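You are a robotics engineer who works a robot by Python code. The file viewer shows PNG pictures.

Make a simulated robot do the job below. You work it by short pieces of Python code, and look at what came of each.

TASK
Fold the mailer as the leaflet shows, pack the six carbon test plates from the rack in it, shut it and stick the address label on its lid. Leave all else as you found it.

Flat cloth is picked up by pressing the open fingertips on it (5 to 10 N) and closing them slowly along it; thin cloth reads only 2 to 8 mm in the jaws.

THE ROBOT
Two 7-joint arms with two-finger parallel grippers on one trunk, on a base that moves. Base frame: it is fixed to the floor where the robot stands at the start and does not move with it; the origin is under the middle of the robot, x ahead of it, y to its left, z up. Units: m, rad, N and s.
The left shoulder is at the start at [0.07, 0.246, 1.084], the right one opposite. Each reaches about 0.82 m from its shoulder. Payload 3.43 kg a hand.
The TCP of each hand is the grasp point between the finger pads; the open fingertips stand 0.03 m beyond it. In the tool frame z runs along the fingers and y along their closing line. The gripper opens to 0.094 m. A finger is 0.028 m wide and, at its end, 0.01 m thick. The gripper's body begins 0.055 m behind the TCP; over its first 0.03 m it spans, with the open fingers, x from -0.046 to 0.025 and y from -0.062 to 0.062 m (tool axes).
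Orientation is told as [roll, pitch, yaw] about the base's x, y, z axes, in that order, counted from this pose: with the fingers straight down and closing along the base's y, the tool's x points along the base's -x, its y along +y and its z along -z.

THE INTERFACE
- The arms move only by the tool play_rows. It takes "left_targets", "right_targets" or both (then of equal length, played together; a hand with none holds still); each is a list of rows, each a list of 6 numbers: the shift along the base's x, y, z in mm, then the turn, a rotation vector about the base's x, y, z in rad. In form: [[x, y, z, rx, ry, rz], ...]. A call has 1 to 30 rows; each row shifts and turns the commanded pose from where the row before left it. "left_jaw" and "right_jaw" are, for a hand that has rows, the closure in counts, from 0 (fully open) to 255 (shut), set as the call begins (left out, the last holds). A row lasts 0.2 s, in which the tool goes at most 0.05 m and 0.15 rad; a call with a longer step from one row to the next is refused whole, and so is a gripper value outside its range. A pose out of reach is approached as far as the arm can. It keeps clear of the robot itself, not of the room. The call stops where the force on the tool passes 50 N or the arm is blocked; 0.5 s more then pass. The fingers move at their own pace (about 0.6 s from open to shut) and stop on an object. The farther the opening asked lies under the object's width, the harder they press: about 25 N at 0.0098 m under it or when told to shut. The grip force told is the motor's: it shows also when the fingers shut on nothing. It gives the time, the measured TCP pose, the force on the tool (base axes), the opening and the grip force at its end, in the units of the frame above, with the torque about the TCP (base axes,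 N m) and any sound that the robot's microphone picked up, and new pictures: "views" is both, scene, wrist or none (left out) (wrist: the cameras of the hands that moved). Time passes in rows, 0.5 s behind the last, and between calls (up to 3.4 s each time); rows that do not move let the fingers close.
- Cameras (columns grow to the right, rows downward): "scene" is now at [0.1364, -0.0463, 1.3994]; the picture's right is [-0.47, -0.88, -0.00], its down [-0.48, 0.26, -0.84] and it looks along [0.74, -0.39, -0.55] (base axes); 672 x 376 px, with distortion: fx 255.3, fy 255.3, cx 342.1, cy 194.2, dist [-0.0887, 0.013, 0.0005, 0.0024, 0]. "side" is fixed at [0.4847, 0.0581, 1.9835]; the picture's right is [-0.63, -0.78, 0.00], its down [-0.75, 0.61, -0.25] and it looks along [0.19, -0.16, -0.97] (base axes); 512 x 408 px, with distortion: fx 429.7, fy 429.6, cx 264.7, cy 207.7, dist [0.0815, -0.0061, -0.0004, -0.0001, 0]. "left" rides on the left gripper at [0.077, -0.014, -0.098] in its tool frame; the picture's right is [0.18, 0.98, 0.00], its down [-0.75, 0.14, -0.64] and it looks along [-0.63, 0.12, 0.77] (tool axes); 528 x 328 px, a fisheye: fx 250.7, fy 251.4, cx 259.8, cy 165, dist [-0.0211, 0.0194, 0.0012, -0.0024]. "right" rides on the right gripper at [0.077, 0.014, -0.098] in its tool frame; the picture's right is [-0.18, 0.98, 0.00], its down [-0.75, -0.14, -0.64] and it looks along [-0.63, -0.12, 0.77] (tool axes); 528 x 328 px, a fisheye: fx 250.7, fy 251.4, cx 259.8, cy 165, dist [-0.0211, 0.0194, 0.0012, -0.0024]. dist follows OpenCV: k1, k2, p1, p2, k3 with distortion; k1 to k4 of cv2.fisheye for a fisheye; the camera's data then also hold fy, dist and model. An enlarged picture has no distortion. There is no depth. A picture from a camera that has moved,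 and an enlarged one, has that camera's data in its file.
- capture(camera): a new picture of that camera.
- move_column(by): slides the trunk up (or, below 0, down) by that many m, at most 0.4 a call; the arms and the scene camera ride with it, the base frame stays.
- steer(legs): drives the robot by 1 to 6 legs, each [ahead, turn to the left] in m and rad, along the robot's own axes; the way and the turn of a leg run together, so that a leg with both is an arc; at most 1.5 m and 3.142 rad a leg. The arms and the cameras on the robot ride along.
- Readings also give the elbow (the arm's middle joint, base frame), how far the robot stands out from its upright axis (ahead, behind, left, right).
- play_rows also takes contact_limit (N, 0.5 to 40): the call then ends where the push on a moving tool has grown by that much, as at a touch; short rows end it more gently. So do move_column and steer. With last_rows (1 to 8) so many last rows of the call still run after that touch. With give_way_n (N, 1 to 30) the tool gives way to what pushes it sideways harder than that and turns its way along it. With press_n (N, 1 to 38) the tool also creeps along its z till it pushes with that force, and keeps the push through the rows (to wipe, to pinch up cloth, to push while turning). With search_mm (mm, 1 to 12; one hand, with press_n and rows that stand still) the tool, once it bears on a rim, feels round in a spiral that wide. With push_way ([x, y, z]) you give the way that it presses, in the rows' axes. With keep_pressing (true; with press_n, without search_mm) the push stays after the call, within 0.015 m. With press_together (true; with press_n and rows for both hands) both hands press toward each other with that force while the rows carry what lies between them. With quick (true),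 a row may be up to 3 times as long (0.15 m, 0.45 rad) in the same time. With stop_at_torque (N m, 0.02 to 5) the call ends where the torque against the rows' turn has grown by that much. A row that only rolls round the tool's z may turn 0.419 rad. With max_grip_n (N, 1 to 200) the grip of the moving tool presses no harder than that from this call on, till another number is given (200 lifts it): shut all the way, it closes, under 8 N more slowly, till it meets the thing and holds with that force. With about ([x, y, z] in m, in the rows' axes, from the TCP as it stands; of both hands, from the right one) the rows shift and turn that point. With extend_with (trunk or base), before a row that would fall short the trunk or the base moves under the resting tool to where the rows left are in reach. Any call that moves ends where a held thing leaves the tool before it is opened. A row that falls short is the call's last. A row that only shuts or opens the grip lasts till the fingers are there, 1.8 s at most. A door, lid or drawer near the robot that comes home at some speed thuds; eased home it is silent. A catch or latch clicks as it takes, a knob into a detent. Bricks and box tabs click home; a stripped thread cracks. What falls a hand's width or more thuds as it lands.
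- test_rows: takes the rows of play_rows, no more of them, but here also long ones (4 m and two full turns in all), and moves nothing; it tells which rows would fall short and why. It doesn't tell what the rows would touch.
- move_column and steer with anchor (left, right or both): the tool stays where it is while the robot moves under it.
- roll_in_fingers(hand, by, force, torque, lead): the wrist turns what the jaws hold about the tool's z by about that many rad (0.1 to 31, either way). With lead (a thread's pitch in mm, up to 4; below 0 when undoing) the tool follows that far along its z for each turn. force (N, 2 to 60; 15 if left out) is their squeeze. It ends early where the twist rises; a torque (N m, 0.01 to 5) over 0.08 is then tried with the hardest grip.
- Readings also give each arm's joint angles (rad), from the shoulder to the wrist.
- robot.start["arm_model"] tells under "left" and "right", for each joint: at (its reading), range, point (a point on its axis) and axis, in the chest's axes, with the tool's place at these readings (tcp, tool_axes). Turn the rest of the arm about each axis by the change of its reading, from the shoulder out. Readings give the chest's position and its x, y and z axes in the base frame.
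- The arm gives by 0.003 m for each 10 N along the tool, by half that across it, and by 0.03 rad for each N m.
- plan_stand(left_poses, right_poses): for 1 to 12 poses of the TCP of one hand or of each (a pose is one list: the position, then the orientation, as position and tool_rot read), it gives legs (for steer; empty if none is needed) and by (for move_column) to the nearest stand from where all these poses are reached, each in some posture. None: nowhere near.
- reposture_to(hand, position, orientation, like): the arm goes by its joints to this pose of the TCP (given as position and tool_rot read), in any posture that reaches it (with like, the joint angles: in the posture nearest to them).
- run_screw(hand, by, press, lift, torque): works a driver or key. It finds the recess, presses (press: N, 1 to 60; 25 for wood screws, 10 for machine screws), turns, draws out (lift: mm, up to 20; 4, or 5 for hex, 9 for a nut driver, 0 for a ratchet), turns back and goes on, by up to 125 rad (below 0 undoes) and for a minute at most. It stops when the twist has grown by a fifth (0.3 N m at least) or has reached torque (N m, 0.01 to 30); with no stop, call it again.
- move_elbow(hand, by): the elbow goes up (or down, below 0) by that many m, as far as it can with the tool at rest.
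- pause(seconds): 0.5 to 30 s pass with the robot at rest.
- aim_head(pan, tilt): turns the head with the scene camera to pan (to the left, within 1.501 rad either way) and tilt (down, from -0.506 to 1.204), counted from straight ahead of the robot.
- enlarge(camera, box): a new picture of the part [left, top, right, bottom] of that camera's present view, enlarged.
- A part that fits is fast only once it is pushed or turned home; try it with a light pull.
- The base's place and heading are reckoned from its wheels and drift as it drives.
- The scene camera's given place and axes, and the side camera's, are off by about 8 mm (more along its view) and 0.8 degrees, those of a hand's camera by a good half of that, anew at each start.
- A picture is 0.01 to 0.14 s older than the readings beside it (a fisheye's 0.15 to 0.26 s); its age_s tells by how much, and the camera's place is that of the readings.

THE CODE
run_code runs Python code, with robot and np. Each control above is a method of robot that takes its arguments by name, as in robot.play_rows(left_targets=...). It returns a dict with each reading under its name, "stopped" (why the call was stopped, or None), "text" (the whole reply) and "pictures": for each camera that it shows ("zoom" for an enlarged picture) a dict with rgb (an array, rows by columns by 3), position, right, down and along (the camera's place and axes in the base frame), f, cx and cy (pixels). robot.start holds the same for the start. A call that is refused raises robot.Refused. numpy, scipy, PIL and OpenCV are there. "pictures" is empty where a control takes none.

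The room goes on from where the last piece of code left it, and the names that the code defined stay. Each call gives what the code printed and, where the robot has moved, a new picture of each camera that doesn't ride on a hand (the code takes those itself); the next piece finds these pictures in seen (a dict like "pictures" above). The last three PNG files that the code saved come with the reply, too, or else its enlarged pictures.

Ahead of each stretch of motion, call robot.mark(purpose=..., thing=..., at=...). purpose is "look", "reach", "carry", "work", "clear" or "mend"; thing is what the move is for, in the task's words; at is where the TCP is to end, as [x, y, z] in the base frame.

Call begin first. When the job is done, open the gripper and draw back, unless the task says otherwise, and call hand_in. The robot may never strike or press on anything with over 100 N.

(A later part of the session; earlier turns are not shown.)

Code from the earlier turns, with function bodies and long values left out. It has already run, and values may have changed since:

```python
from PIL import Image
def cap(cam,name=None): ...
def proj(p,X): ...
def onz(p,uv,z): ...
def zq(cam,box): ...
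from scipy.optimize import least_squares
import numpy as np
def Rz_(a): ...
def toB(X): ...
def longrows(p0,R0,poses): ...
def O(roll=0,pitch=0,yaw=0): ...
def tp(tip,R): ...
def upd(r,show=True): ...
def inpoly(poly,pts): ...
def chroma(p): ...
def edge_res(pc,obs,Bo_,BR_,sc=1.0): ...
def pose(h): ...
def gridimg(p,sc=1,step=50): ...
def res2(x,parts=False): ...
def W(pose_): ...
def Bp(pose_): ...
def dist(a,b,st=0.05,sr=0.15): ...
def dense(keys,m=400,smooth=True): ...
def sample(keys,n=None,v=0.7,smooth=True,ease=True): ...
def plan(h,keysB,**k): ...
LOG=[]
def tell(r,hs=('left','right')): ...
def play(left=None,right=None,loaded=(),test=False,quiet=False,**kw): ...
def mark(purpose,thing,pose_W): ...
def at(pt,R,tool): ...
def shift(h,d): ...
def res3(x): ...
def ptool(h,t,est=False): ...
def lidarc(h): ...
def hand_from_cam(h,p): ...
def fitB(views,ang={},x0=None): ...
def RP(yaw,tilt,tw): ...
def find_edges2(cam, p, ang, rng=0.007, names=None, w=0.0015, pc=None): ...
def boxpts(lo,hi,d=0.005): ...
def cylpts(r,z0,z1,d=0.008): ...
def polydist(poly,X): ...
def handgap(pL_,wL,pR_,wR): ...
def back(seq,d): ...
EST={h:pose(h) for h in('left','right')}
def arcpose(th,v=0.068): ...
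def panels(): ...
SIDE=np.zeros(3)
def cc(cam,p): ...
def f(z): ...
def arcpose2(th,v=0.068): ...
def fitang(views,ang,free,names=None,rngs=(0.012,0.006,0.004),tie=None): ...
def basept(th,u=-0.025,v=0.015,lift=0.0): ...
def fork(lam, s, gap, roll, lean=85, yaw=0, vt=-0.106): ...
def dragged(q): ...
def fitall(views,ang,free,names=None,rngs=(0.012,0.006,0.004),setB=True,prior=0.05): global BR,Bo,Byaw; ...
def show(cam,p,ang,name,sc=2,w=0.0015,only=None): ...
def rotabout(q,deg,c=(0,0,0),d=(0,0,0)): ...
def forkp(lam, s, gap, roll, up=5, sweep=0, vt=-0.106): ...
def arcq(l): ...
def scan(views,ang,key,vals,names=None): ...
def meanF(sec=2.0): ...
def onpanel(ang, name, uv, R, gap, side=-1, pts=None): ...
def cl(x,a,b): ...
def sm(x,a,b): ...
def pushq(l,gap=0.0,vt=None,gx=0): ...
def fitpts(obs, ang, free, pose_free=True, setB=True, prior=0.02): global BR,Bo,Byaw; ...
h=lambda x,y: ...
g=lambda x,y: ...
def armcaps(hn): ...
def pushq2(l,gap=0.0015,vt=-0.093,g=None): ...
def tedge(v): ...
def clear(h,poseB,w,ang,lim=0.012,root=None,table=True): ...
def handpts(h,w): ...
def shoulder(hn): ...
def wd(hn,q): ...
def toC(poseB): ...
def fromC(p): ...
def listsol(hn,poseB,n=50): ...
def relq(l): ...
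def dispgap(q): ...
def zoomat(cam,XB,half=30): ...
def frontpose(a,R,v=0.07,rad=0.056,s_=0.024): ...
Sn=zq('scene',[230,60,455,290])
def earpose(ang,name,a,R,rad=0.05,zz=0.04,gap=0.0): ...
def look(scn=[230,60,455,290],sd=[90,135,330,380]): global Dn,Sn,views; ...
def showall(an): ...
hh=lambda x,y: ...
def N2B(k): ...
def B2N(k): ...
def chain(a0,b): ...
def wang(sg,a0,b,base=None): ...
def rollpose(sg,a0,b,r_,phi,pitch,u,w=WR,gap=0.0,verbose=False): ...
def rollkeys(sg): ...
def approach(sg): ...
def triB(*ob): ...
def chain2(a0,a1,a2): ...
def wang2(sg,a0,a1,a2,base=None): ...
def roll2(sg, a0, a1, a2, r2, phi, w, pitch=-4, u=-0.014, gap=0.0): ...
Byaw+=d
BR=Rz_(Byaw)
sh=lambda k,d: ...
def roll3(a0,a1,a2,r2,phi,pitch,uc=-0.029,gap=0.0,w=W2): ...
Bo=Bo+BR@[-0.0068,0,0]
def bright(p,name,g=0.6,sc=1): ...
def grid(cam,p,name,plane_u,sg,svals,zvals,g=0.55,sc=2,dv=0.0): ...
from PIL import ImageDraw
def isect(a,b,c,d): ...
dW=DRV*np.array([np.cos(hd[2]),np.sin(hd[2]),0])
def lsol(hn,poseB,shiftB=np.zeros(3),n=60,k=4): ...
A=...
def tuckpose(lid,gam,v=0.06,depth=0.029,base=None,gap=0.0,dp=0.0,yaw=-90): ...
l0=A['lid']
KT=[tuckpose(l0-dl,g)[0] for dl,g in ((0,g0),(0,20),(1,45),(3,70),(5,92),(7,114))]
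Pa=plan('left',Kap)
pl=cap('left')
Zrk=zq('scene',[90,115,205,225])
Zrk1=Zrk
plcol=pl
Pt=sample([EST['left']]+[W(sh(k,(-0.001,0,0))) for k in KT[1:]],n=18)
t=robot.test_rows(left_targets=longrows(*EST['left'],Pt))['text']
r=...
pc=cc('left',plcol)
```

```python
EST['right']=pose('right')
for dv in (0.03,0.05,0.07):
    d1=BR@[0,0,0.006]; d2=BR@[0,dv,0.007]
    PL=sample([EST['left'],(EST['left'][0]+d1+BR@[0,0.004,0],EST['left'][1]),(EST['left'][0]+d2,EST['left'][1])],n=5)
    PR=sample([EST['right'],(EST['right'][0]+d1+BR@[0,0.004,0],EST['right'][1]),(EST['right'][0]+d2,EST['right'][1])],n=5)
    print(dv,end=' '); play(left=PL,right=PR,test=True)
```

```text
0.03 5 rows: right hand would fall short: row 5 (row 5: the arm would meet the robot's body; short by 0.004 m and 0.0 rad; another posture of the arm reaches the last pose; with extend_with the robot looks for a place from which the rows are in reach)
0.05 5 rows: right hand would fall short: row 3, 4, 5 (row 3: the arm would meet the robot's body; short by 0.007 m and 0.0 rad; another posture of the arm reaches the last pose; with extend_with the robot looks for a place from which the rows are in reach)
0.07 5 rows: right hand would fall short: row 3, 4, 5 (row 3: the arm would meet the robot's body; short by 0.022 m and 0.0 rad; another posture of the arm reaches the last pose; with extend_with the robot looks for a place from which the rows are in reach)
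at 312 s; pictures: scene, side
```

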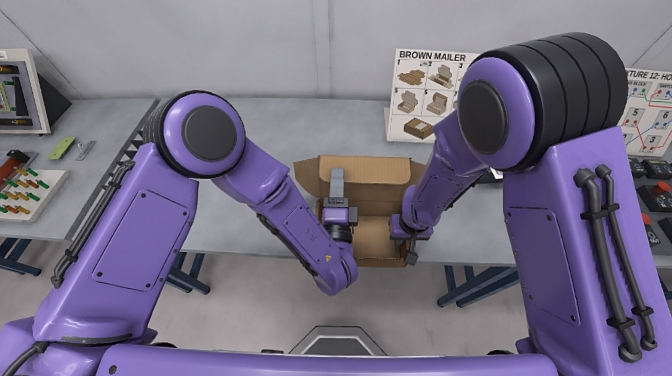

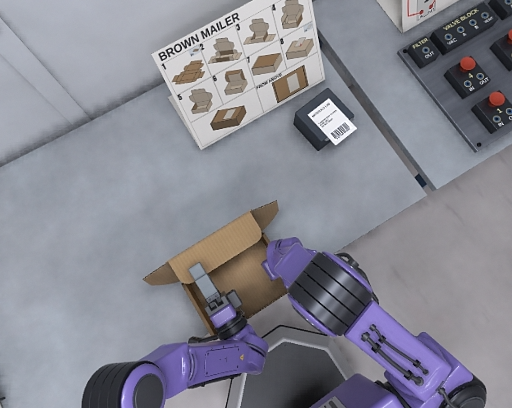

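```python
up=np.array([0,0,0.006])
PL=sample([EST['left'],(EST['left'][0]+up,EST['left'][1])],n=2); PR=sample([EST['right'],(EST['right'][0]+up,EST['right'][1])],n=2)
mark('carry','mailer',(PR[-1][0]+dW,None))
r=play(left=PL,right=PR,loaded=('left','right'))
hd0=np.array(r['robot x, y, heading']); pR0=pose('right'); ch0=(np.array(r['chest position']),np.array(r['chest axes']))
r=robot.steer(legs=[[0.18,0.0]]); upd(r,False); LOG.append(r['text'])
hd1=np.array(r['robot x, y, heading']); print(hd0,hd1)
dR=Rz_(hd1[2]-hd0[2]); mv=lambda X: dR@(X-[hd0[0],hd0[1],0])+[hd1[0],hd1[1],0]
for h in ('left','right'): EST[h]=(mv(EST[h][0]),dR@EST[h][1])
Bo=mv(Bo); Byaw+=hd1[2]-hd0[2]; BR=Rz_(Byaw); print(Bo,Byaw)
tell(r)
```

```text
t 312.5 stopped: None
left tip [ 74.8  61.5 214.6] rpy [100.1  -0.4 -90.1] F [-1.7  1.4  1.7] T [-0.1   0.07 -0.03] w 0.0066 g 25.0 q [ 1.96 -0.23  0.66  2.04 -1.73 -2.63  2.17] el [-0.08  0.22  0.47]
right tip [ -11.8 -116.1    8.1] rpy [-0.3 -1.7 -0.3] F [ 0.9 -0.1 -2.1] T [-0.12  0.35 -0.27] w 0.0134 g 24.9 q [ 2.31 -0.32  0.08  2.09 -2.47  0.25  2.68] el [-0.12 -0.1   0.55]
  > left joints allow a turn about the tool's z of: [1.396, -1.745]
  > right joints allow a turn about the tool's z of: [0.0, -5.934]
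[ 0.1708  0.1628 -0.089 ] [ 0.3495  0.1381 -0.093 ]
[0.7554 0.0388 0.8514] -0.10872254508375659
t 314.4 stopped: None
left tip [ 77.5  70.  215.3] rpy [100.2  -0.3 -89.9] F [-1.1  1.   1.3] T [-0.08 -0.02 -0.01] w 0.0066 g 24.6 q [ 1.96 -0.23  0.66  2.04 -1.72 -2.63  2.17] el [-0.08  0.23  0.46]
right tip [ -11.  -108.6    7.3] rpy [-0.4 -1.7  0.3] F [ 1.8 -1.1 -2.6] T [-0.13  0.35 -0.2 ] w 0.0134 g 24.4 q [ 2.31 -0.32  0.08  2.09 -2.47  0.24  2.67] el [-0.12 -0.09  0.55]
at 314 s; pictures: scene, side
```

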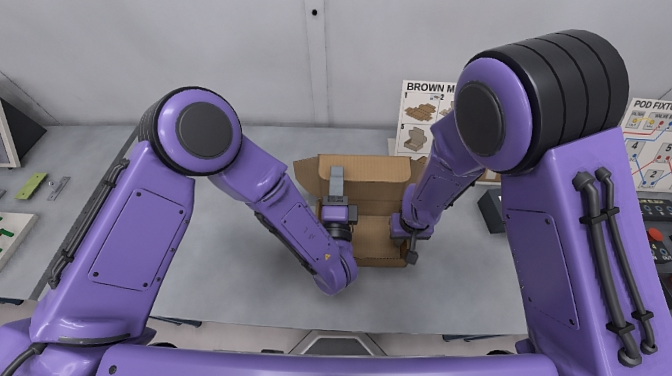

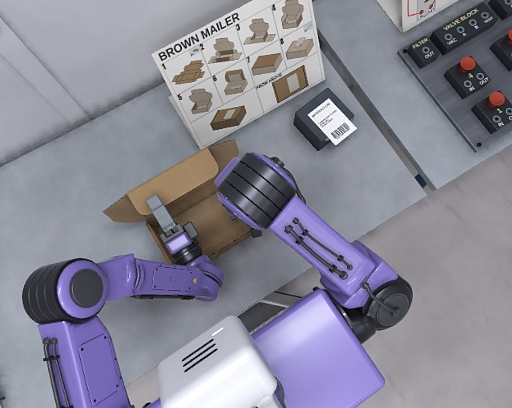

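```python
ch1=(np.array(r['chest position']),np.array(r['chest axes'])); print(ch0[0],ch1[0],np.arctan2(ch0[1][0,1],ch0[1][0,0]),np.arctan2(ch1[1][0,1],ch1[1][0,0]))
off=BR@[0.0016,0.008,0]; Bo=Bo+off
for h in ('left','right'): EST[h]=(EST[h][0]+off,EST[h][1]); print(h,((EST[h][0]-pose(h)[0])@BR*1000).round(1))
pc=cc('scene',Zrk1)
TR=[(691,499),(737,415),(783,336),(826,264),(867,196),(906,132)]; TL=[(339,487),(400,403),(458,325),(513,254),(564,186),(612,122)]; BRt=[(826,620),(866,542),(904,467),(940,398),(973,332),(1005,270)]
def rackpt(z,i,s,h): 
    x,y,yaw,pit,L,H=z; Rk=Rz_(yaw); return np.array([x,y,0.856])+Rk@[i*pit,s*L/2,h*H]
def f(z):
    r_=[]
    for i in range(6):
        for xy,s,h in ((TR[i],-1,1),(TL[i],1,1),(BRt[i],-1,0)): r_.append(proj(pc,rackpt(z,i,s,h))[0]-hh(*xy))
    return np.concatenate(r_)
s=least_squares(f,[0.73,0.70,-0.1,0.044,0.14,0.1]); RK=s.x; print(RK.round(4),np.abs(s.fun).max().round(1))
for i in (0,5): print(toB(rackpt(RK,i,0,1)).round(3), wd('left',tp(toB(rackpt(RK,i,0,1))-[0,0,0.016],O(0,0,-90))))
```

```text
[0.1702 0.1611 1.2348] [0.3495 0.1439 1.2346] -0.09243444396183077 -0.09323099453744256
left [ 1.8 -1.9  1.4]
right [2.4 0.5 1.4]
[ 0.7347  0.724  -0.1199  0.0449  0.1492  0.0994] 1.9
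[-0.097  0.671  0.104] 0.456
[0.128 0.668 0.104] 0.609
at 314 s; pictures: none, as the robot has not moved
```

```python
KB=[tuckpose(l0-dl,g)[0] for dl,g in ((6,100),(4,80),(2,60))]
PL=sample([EST['left']]+[W(sh(k,(-0.002,0,0))) for k in KB],n=10)
PR=sample([EST['right'],(EST['right'][0]-[0,0,0.0075],EST['right'][1])],n=2)
t=robot.test_rows(left_targets=longrows(*EST['left'],PL),right_targets=longrows(*EST['right'],PR+[PR[-1]]*8))['text']; print(t)
if 'every row' in t:
    mark('carry','mailer',PR[-1])
    r=play(left=PL,right=PR,loaded=('left','right'))
    look([235,60,480,300],[85,90,325,330]); showall(tuckpose(l0-2,60)[1])
```

```text
every row is in reach
t 316.8 stopped: None
left tip [ 65.9  60.8 242.8] rpy [ 51.2   0.  -89.9] F [-0.1 -0.4 -0.3] T [0.15 0.03 0.11] w 0.0065 g 25.0 q [ 2.2   0.27  1.1   2.18 -1.66 -1.54  0.92] el [-0.12  0.36  0.54]
right tip [ -11.9 -113.9    3.7] rpy [-0.2 -2.5  0.2] F [0.1 0.2 5.8] T [ 0.09 -0.43 -0.09] w 0.0134 g 24.8 q [ 2.3  -0.31  0.08  2.08 -2.46  0.22  2.67] el [-0.12 -0.1   0.55]
  > left joints allow a turn about the tool's z of: [3.84, -2.094]
  > right joints allow a turn about the tool's z of: [0.0, -5.934]
at 317 s; pictures: scene, side, s1.png, s2.png
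```

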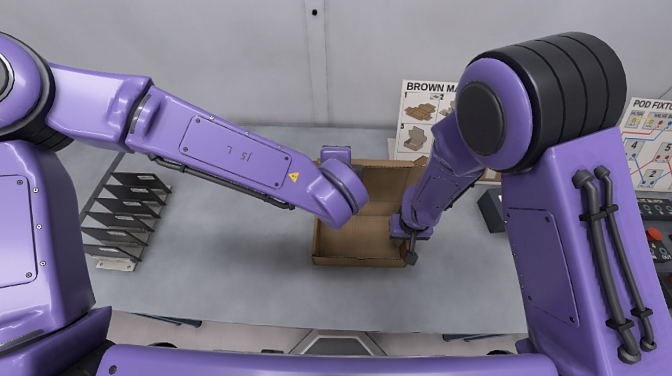

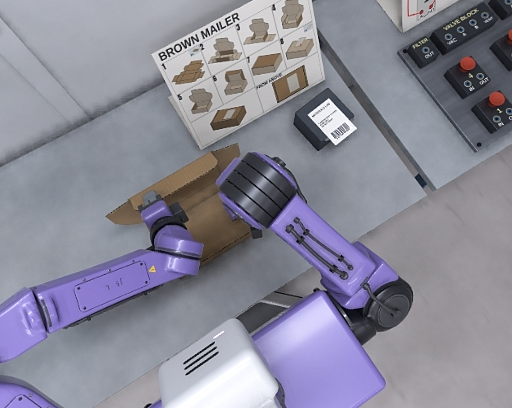

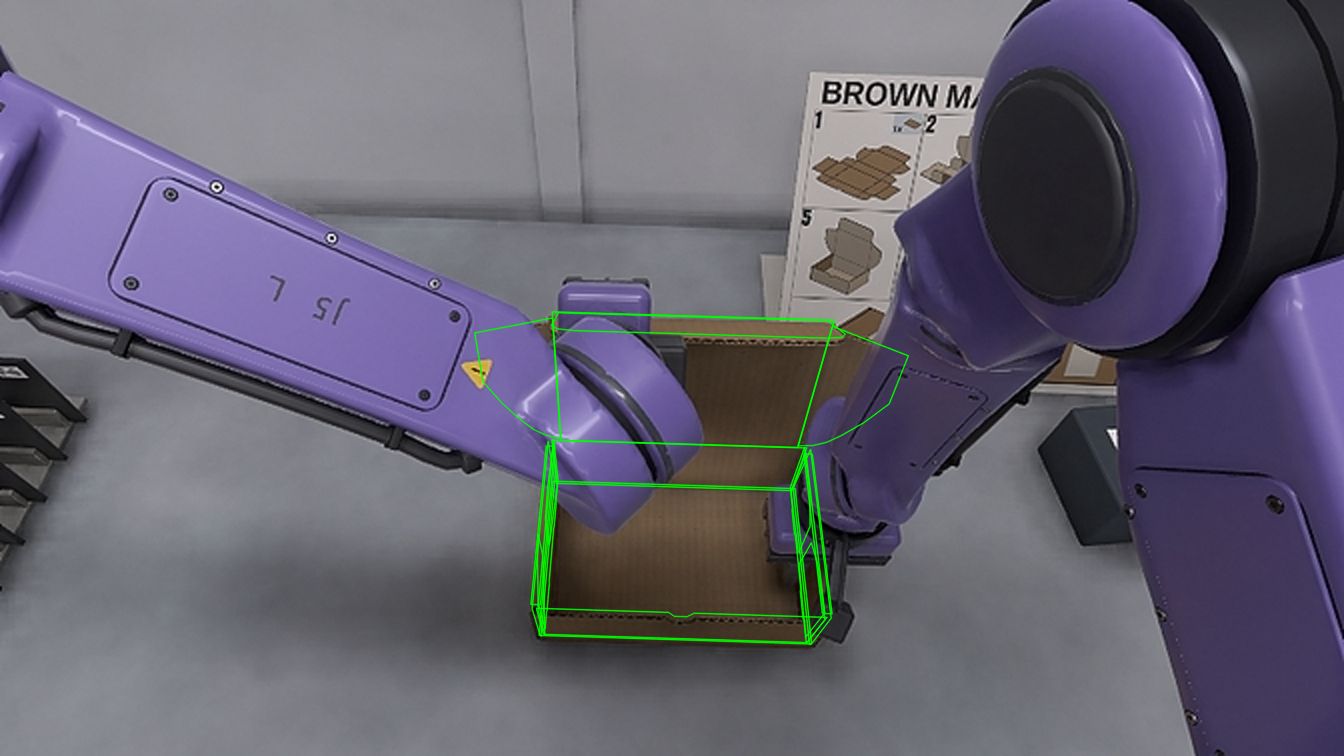

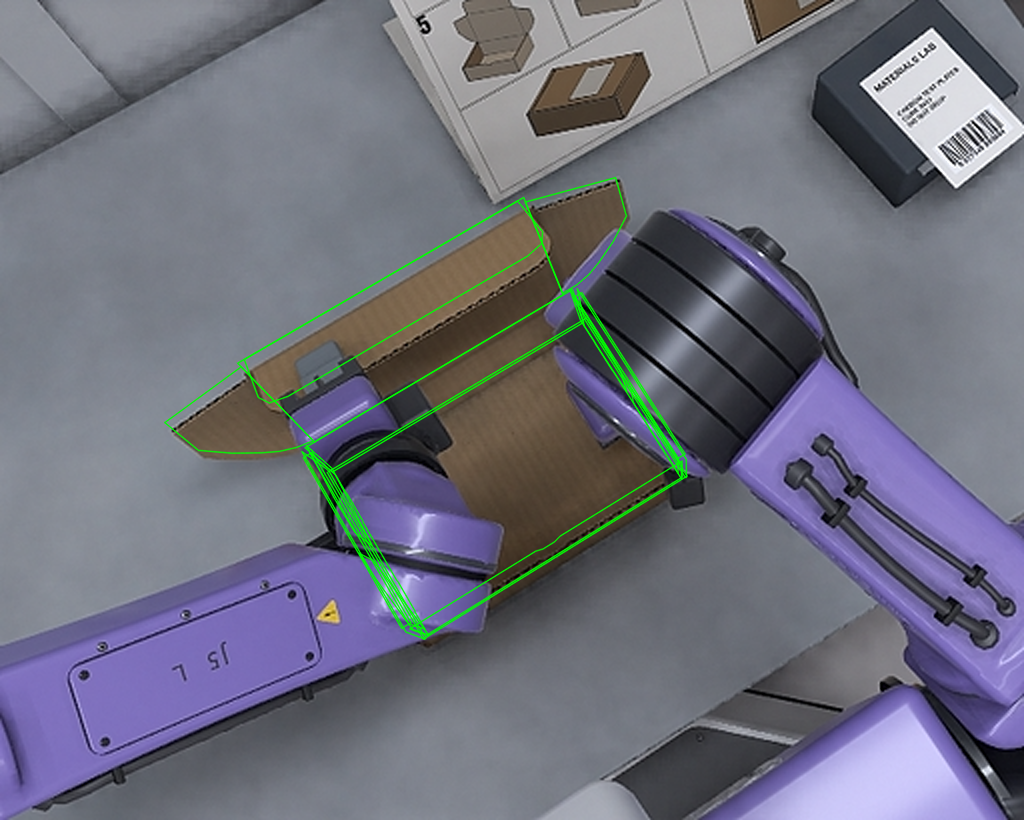

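```python
Zrk2=zq('scene',[70,160,185,280]); bright(Zrk2,'s1.png',0.7,2)
pc=cc('scene',Zrk2)
def rsegs(z):
    S=[]
    for i in range(6):
        c_=[rackpt(z,i,s,h) for s,h in ((-1,0),(-1,1),(1,1),(1,0))]
        S+=[(c_[0],c_[1]),(c_[1],c_[2]),(c_[2],c_[3])]
    return S
def over(pc,p,segs,name,sc=2,g=0.7):
    a=np.asarray(p['rgb']).astype(float)/255
    im=Image.fromarray((255*a**g).astype(np.uint8)).resize((a.shape[1]*sc,a.shape[0]*sc),Image.BICUBIC); d=ImageDraw.Draw(im)
    for a_,b_ in segs:
        X=np.linspace(a_,b_,12); u=(proj(pc,X)+0.5)*sc; d.line([tuple(x) for x in u],fill=(0,255,0),width=1)
    im.save(name)
over(pc,Zrk2,rsegs(RK),'s2.png')
```

```text
at 317 s; pictures: s1.png, s2.png
```

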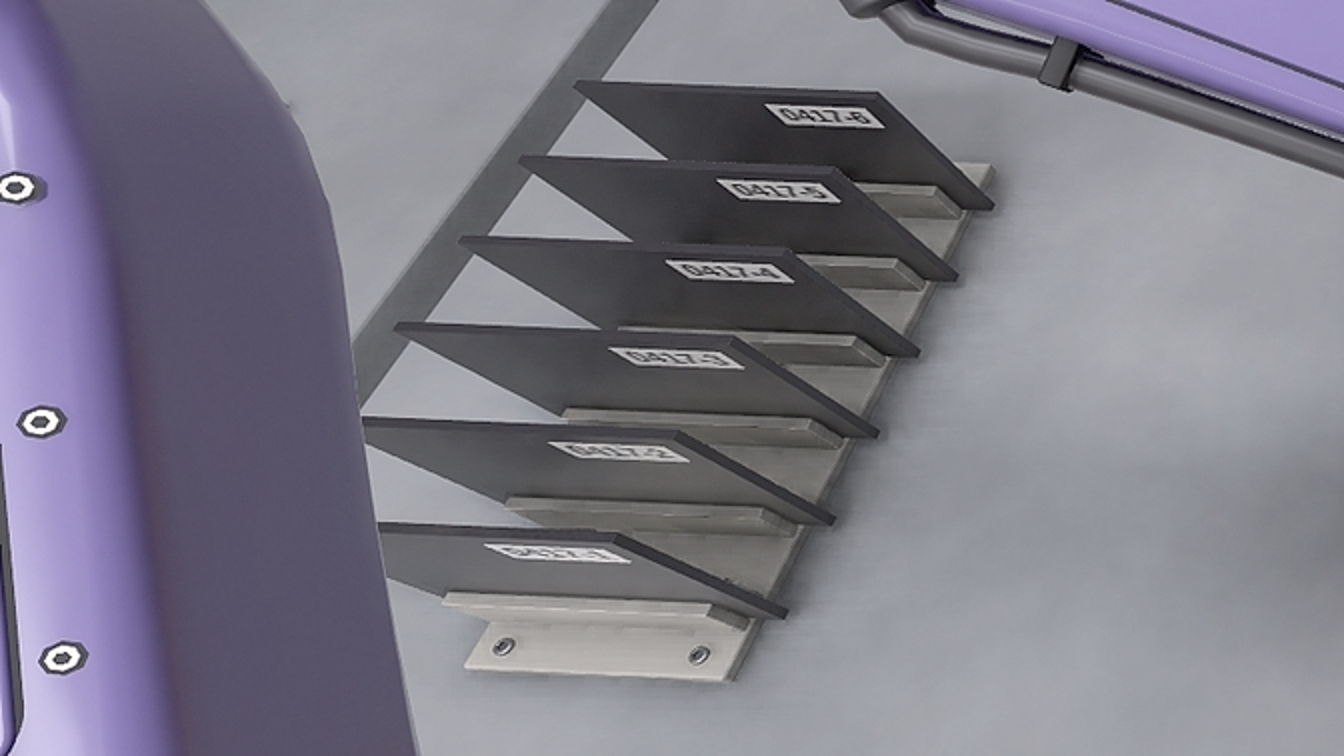

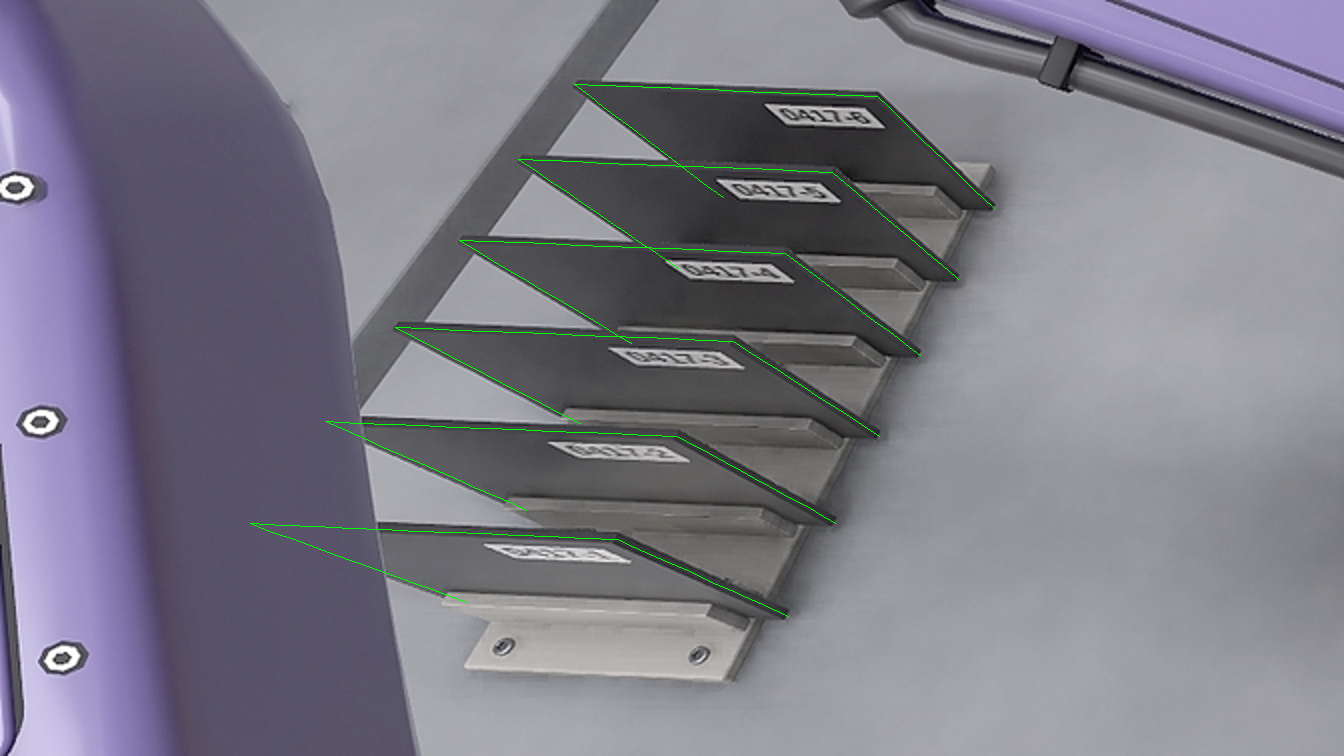

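```python
Bo=Bo+BR@[-0.003,0,0]
A.update(tuck=58,lid=-4)
RKR=lambda: BR.T@Rz_(RK[2])
def platepose(i,dz=0.0,depth=0.017,dv=0.0):
    R=RKR()@O(0,0,-90); X=toB(rackpt(RK,i,0,1))+RKR()@[0,dv,dz-depth]
    return tp(X,R)
cur=Bp(EST['left'])
KL=[(cur[0]-0.045*cur[1][:,2],cur[1]),tp((-0.02,0.22,0.275),O(0,-35,-90)),tp((-0.08,0.52,0.215),O(0,-10,-90)),platepose(0,0.075),platepose(0,0.045)]
curR=Bp(EST['right'])
KR=[(curR[0]+[0,0,0.05],curR[1]),tp((-0.012,-0.120,0.105),O(4,-4,6)),tp((0.0,-0.18,0.165),O(28,-4,42)),tp((0.06,-0.235,0.19),O(52,0,76)),tp((0.135,-0.215,0.18),O(65,0,90))]
KR[2]=tp((0.0,-0.18,0.165),O(28,-4,42))
PL=plan('left',KL); PR=plan('right',KR); n=max(len(PL),len(PR)); print(len(PL),len(PR))
PL=plan('left',KL,n=n); PR=plan('right',KR,n=n)
for a_,b_ in zip(PL,PR):
    a_=Bp(a_); b_=Bp(b_); print(((a_[0]+0.03*a_[1][:,2])*1000).round(0),clear('left',a_,0.044,A,lim=0.015),wd('left',a_),((b_[0]+0.03*b_[1][:,2])*1000).round(0),clear('right',b_,0.044,A,lim=0.015),wd('right',b_))
play(left=PL,right=PR,test=True)
```

```text
23 22
[ 63.  59. 254.] {} 0.341 [  -7. -116.   16.] {'f+:base': 13.8, 'wrist:tuck': 10.4} 0.367
[ 42.  60. 271.] {} 0.327 [  -7. -116.   42.] {'wrist:tuck': 9.0} 0.357
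[ 21.  82. 275.] {} 0.305 [  -8. -116.   74.] {'wrist:tuck': 12.9} 0.342
[  8. 114. 276.] {} 0.282 [ -12. -120.  105.] {} 0.326
[ -1. 146. 276.] {} 0.262 [ -11. -124.  118.] {} 0.319
[-10. 179. 276.] {} 0.245 [  -9. -130.  129.] {} 0.315
[-18. 212. 275.] {} 0.232 [  -8. -138.  138.] {} 0.314
[-26. 245. 274.] {} 0.225 [  -6. -147.  146.] {} 0.316
[-33. 278. 270.] {} 0.221 [  -4. -157.  153.] {} 0.32
[-41. 311. 266.] {} 0.223 [  -2. -167.  158.] {} 0.327
[-48. 344. 259.] {} 0.228 [  -1. -176.  163.] {} 0.336
[-54. 376. 252.] {} 0.238 [   2. -184.  167.] {} 0.344
[-61. 409. 244.] {} 0.252 [   6. -194.  172.] {} 0.355
[-67. 441. 236.] {} 0.27 [  13. -205.  176.] {} 0.369
[-72. 473. 227.] {} 0.29 [  21. -215.  180.] {} 0.386
[-78. 506. 219.] {} 0.313 [  30. -225.  183.] {} 0.406
[-82. 538. 211.] {} 0.337 [  40. -232.  186.] {} 0.425
[-85. 571. 204.] {} 0.363 [  51. -235.  189.] {} 0.445
[-88. 604. 197.] {} 0.39 [  62. -235.  190.] {} 0.463
[-90. 637. 188.] {} 0.418 [  80. -231.  189.] {} 0.481
[-93. 666. 173.] {} 0.445 [ 103. -225.  186.] {} 0.505
[-94. 671. 147.] {} 0.452 [ 123. -219.  182.] {} 0.526
[-94. 671. 132.] {} 0.453 [ 135. -215.  180.] {} 0.538
23 rows: left hand would fall short: row 6, 7, 8, 9, 10, 11, 12, 13, 14, 15, 16, 17, 18, 19, 20, 21, 22 (row 6: joint 4 at its end (1 is at the shoulder); short by 0.024 m and 0.035 rad; another posture of the arm reaches the last pose; with extend_with the robot looks for a place from which the rows are in reach)
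at 317 s; pictures: scene, side
```

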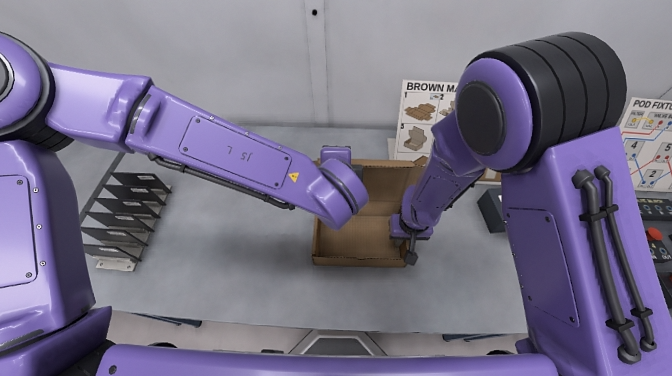

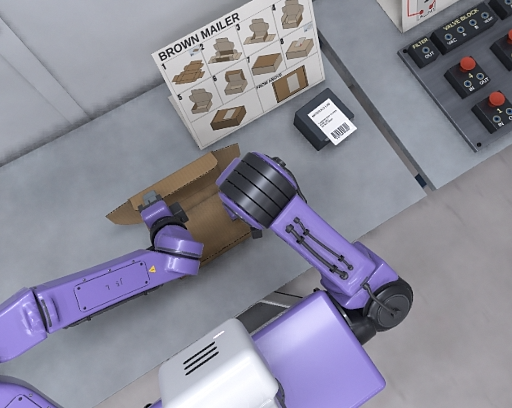

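```python
KL=[(cur[0]-0.045*cur[1][:,2],cur[1]),tp((0.035,0.21,0.265),O(0,-22,-90)),tp((0.0,0.41,0.225),O(0,-6,-90)),tp((-0.07,0.60,0.19),O(0,0,-90)),platepose(0,0.065),platepose(0,0.042)]
KR[0]=(curR[0]+[-0.008,0,0.05],curR[1]); KR[1]=tp((-0.018,-0.120,0.105),O(4,-4,6))
PL=plan('left',KL); PR=plan('right',KR); n=max(len(PL),len(PR)); print(len(PL),len(PR))
PL=plan('left',KL,n=n); PR=plan('right',KR,n=n)
print([wd('left',Bp(a_)) for a_ in PL]); print([clear('left',Bp(a_),0.044,A,lim=0.015) for a_ in PL[:8]],[clear('right',Bp(a_),0.044,A,lim=0.015) for a_ in PR[:5]])
play(left=PL,right=PR,test=True)
```

```text
23 22
[0.341, 0.326, 0.327, 0.324, 0.321, 0.321, 0.326, 0.325, 0.324, 0.325, 0.33, 0.338, 0.349, 0.357, 0.365, 0.373, 0.383, 0.395, 0.411, 0.427, 0.445, 0.452, 0.453]
[{}, {}, {}, {}, {}, {}, {}, {}] [{'f+:base': 13.6, 'wrist:tuck': 12.9}, {}, {}, {}, {}]
23 rows: every row is in reach
at 317 s; pictures: scene, side
```

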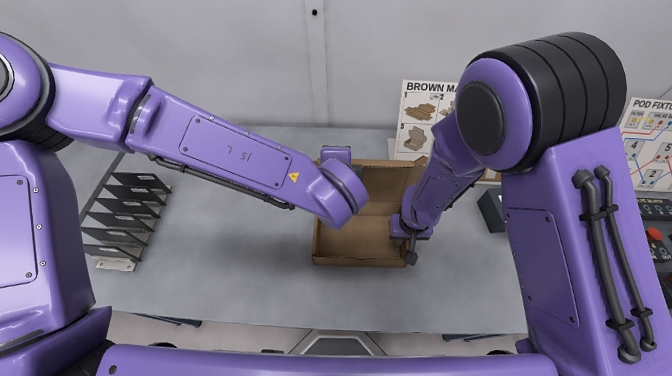

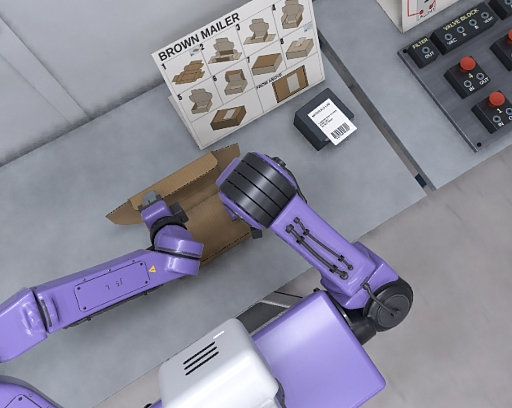

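```python
mark('reach','carbon test plate 1',PL[-1])
r=play(left=[EST['left']]*2+PL,right=[EST['right']]*2+PR,left_jaw=135,right_jaw=132)
pl=cap('left'); over(cc('left',pl),pl,rsegs(RK),'s3.png')
look([235,60,480,300],[85,90,325,330]); showall(A)
```

```text
left err mm [-4.1  2.4 -1.5] [0.17 0.17 0.1 ]
right err mm [-4.   0.1 -2.3] [-0.37 -0.29 -0.51]
t 323.4 stopped: None
left tip [-97.7 673.5 127.5] rpy [ -0.2   0.2 -90.5] F [-0.7 -0.8 -0.1] T [ 0.01  0.04 -0.03] w 0.0445 g 0.2 q [ 2.42  2.03  0.94  1.73 -1.1  -2.22 -1.02] el [-0.41  0.57  0.29]
right tip [ 131.3 -215.   177.5] rpy [ -0.7 -64.6  90.1] F [0.1 0.4 0.1] T [ 0.01 -0.02  0.01] w 0.0454 g 0.1 q [ 2.1   0.35 -0.28  1.31 -2.72  1.89  0.04] el [-0.09 -0.29  0.5 ]
  > left joints allow a turn about the tool's z of: [2.269, -4.189]
  > right joints allow a turn about the tool's z of: [3.665, -3.142]
at 323 s; pictures: scene, side, s3.png, s1.png, s2.png
```

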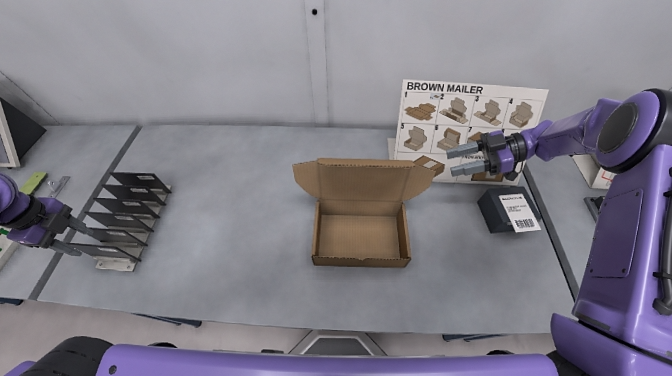

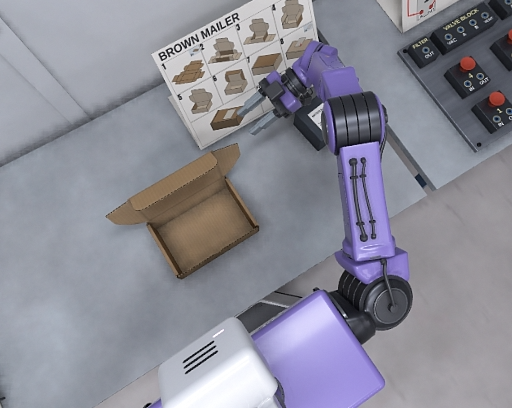

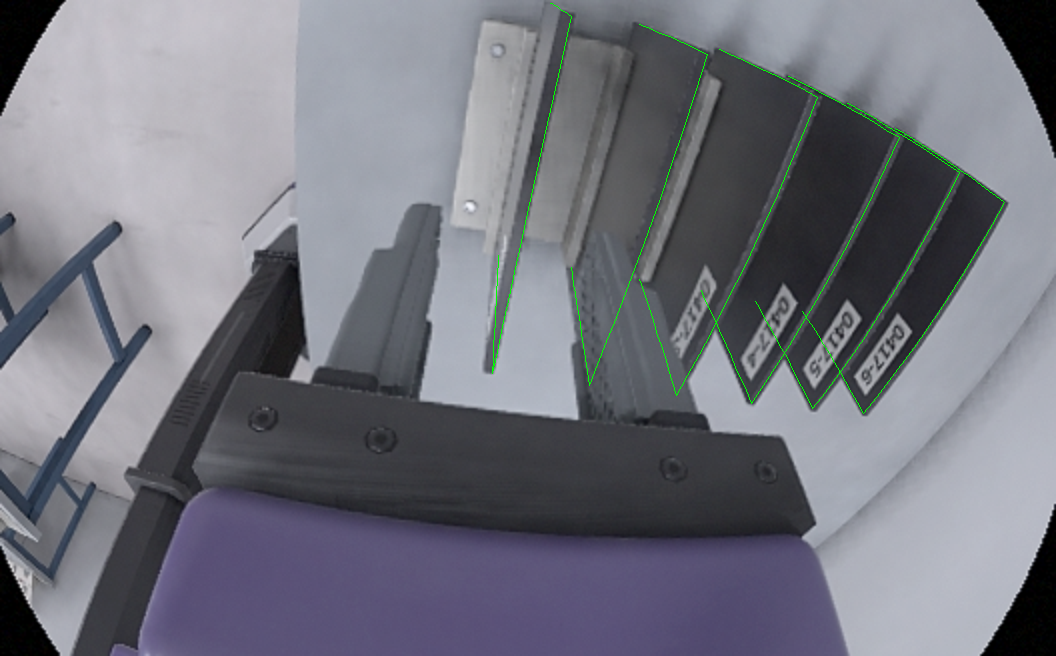

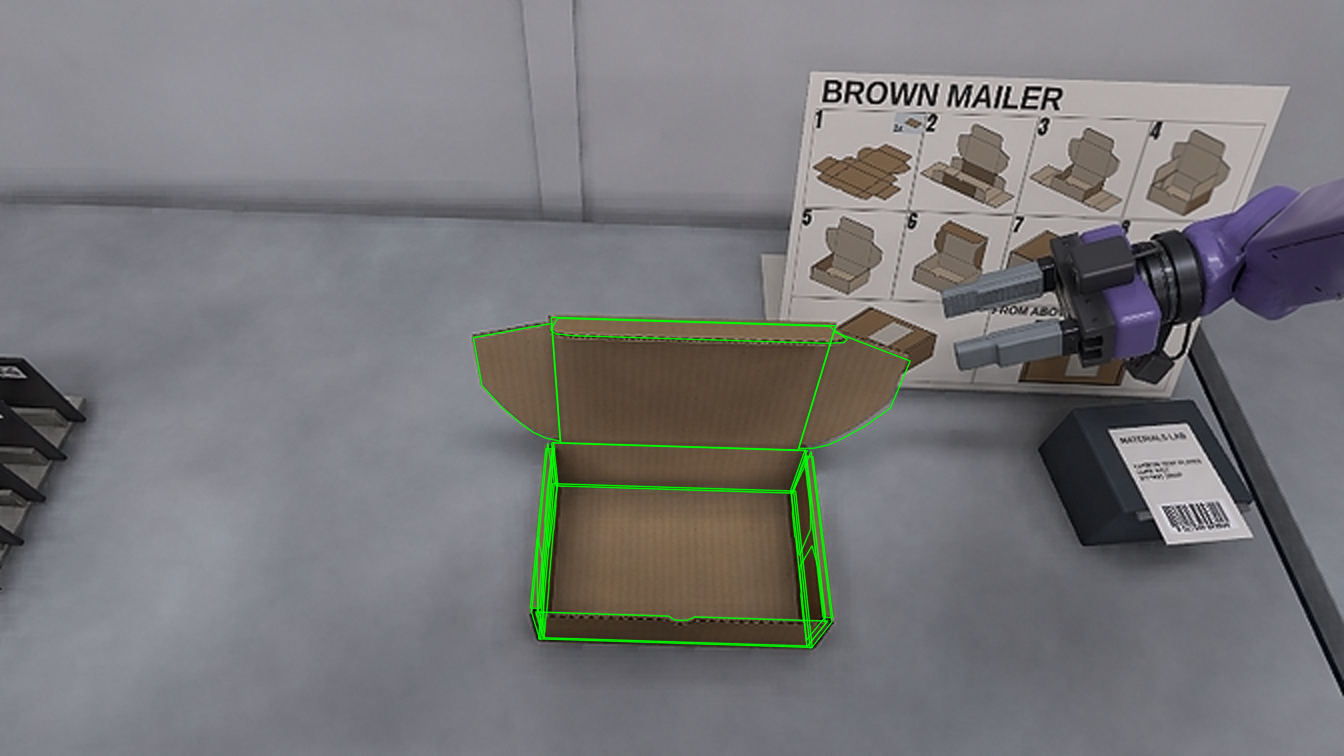

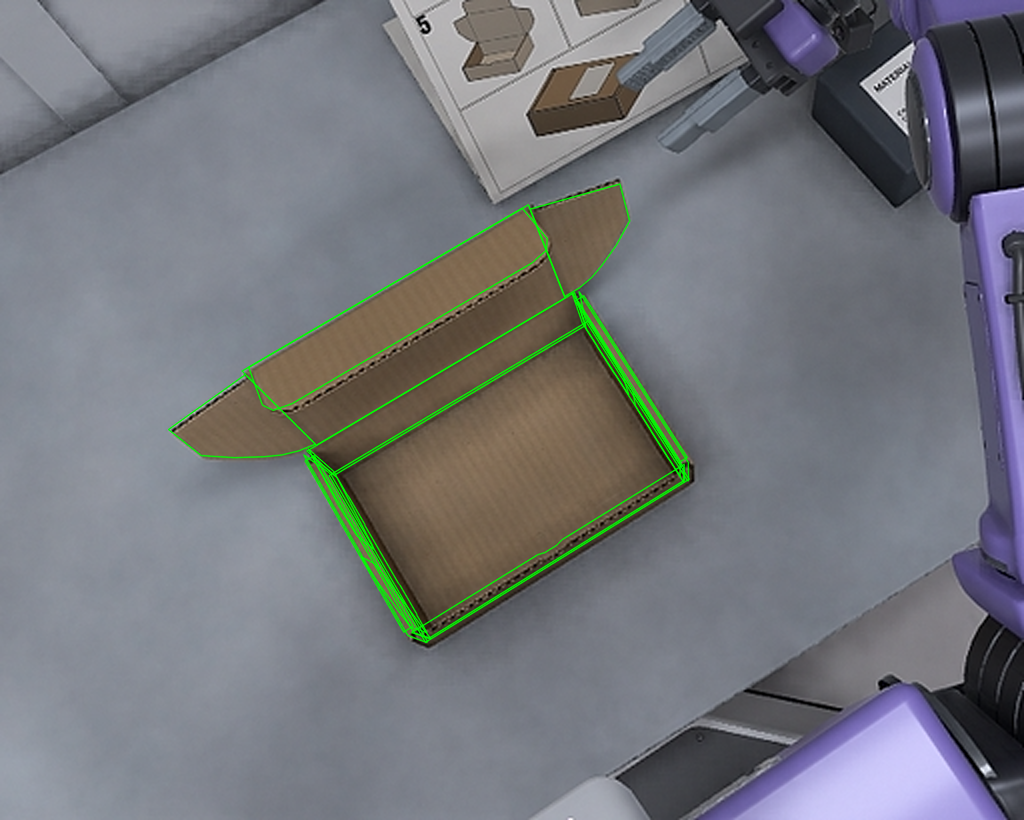

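```python
Zs=zq('scene',[295,190,425,275])
an=fitall2([('scene',Sn),('scene',Zs)],A,['lid','tuck','dustL','dustR','front'],names=['base','front','tuck','dustL','dustR'],rngs=(0.005,0.004),setB=False)
bright(Zs,'s1.png',0.8,2); show('scene',Zs,A,'s2.png')
print(SIDE)
```

```text
moved mm [7.3 1.6] deg -0.2 {'lid': -1.3, 'back': 86.5, 'beL': 88.0, 'beR': 90.0, 'tuck': 51.0, 'front': 88.0, 'feL': 84.0, 'feR': 90.0, 'dustL': -4.4, 'outL': 89.0, 'outR': 89.0, 'inL': 91.0, 'inR': 90.0, 'stripR': 91.0, 'dustR': 4.9, 'stripL': 90.0} [25, 0] med 0.08
[-0.0005  0.002   0.0074]
at 323 s; pictures: s1.png, s2.png
```

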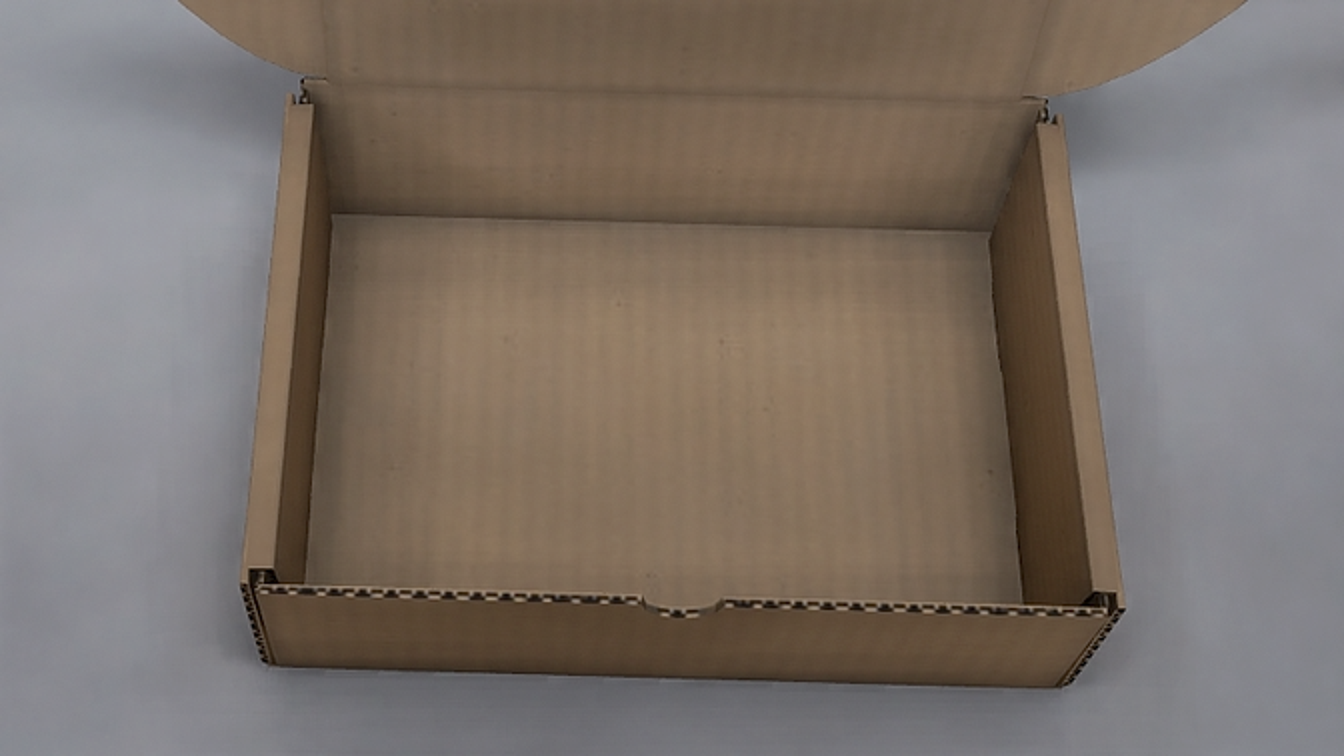

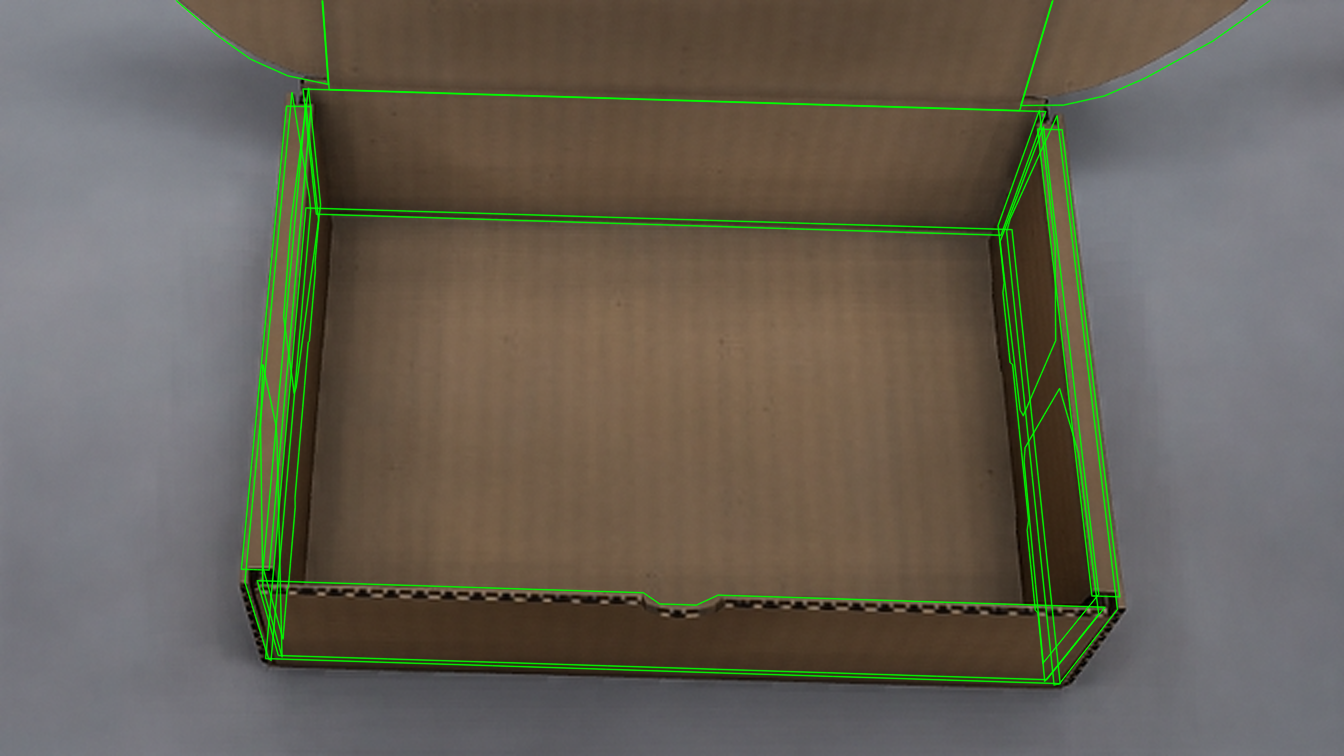

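```python
pc=cc('scene',Zs)
def up_(pc,xy,z): return (toB(onz(pc,hh(*xy),Bo[2]+z))[0]*1000).round(1)
for nm,xy,z in (('backL',(332,213),0.0012),('backR',(990,231),0.0012),('frontL',(268,665),-0.0005),('frontR',(1063,687),-0.0005),('topFL',(259,590),0.0728),('topFR',(1105,614),0.0728),('topBL',(303,79),0.0728),('topBR',(1046,99),0.0728),('rollFL',(243,568),0.0735),('rollFR',(1120,594),0.0735),('rollBL',(287,104),0.0735),('rollBR',(1063,124),0.0735)):
    print(nm,up_(pc,xy,z))
Ds=zq('side',[140,170,270,285]); bright(Ds,'s1.png',0.8,2)
```

```text
backL [ 74.7 109.3   1.2]
backR [  75.5 -111.1    1.2]
frontL [-77.8 117.5  -0.5]
frontR [ -76.8 -119.7   -0.5]
topFL [-80.1 113.9  72.8]
topFR [ -79.4 -114.6   72.8]
topBL [ 82.7 114.9  72.8]
topBR [  83.7 -115.4   72.8]
rollFL [-74.3 118.7  73.5]
rollFR [ -73.9 -119.2   73.5]
rollBL [ 73.1 119.   73.5]
rollBR [  74.4 -119.5   73.5]
at 323 s; pictures: s1.png
```

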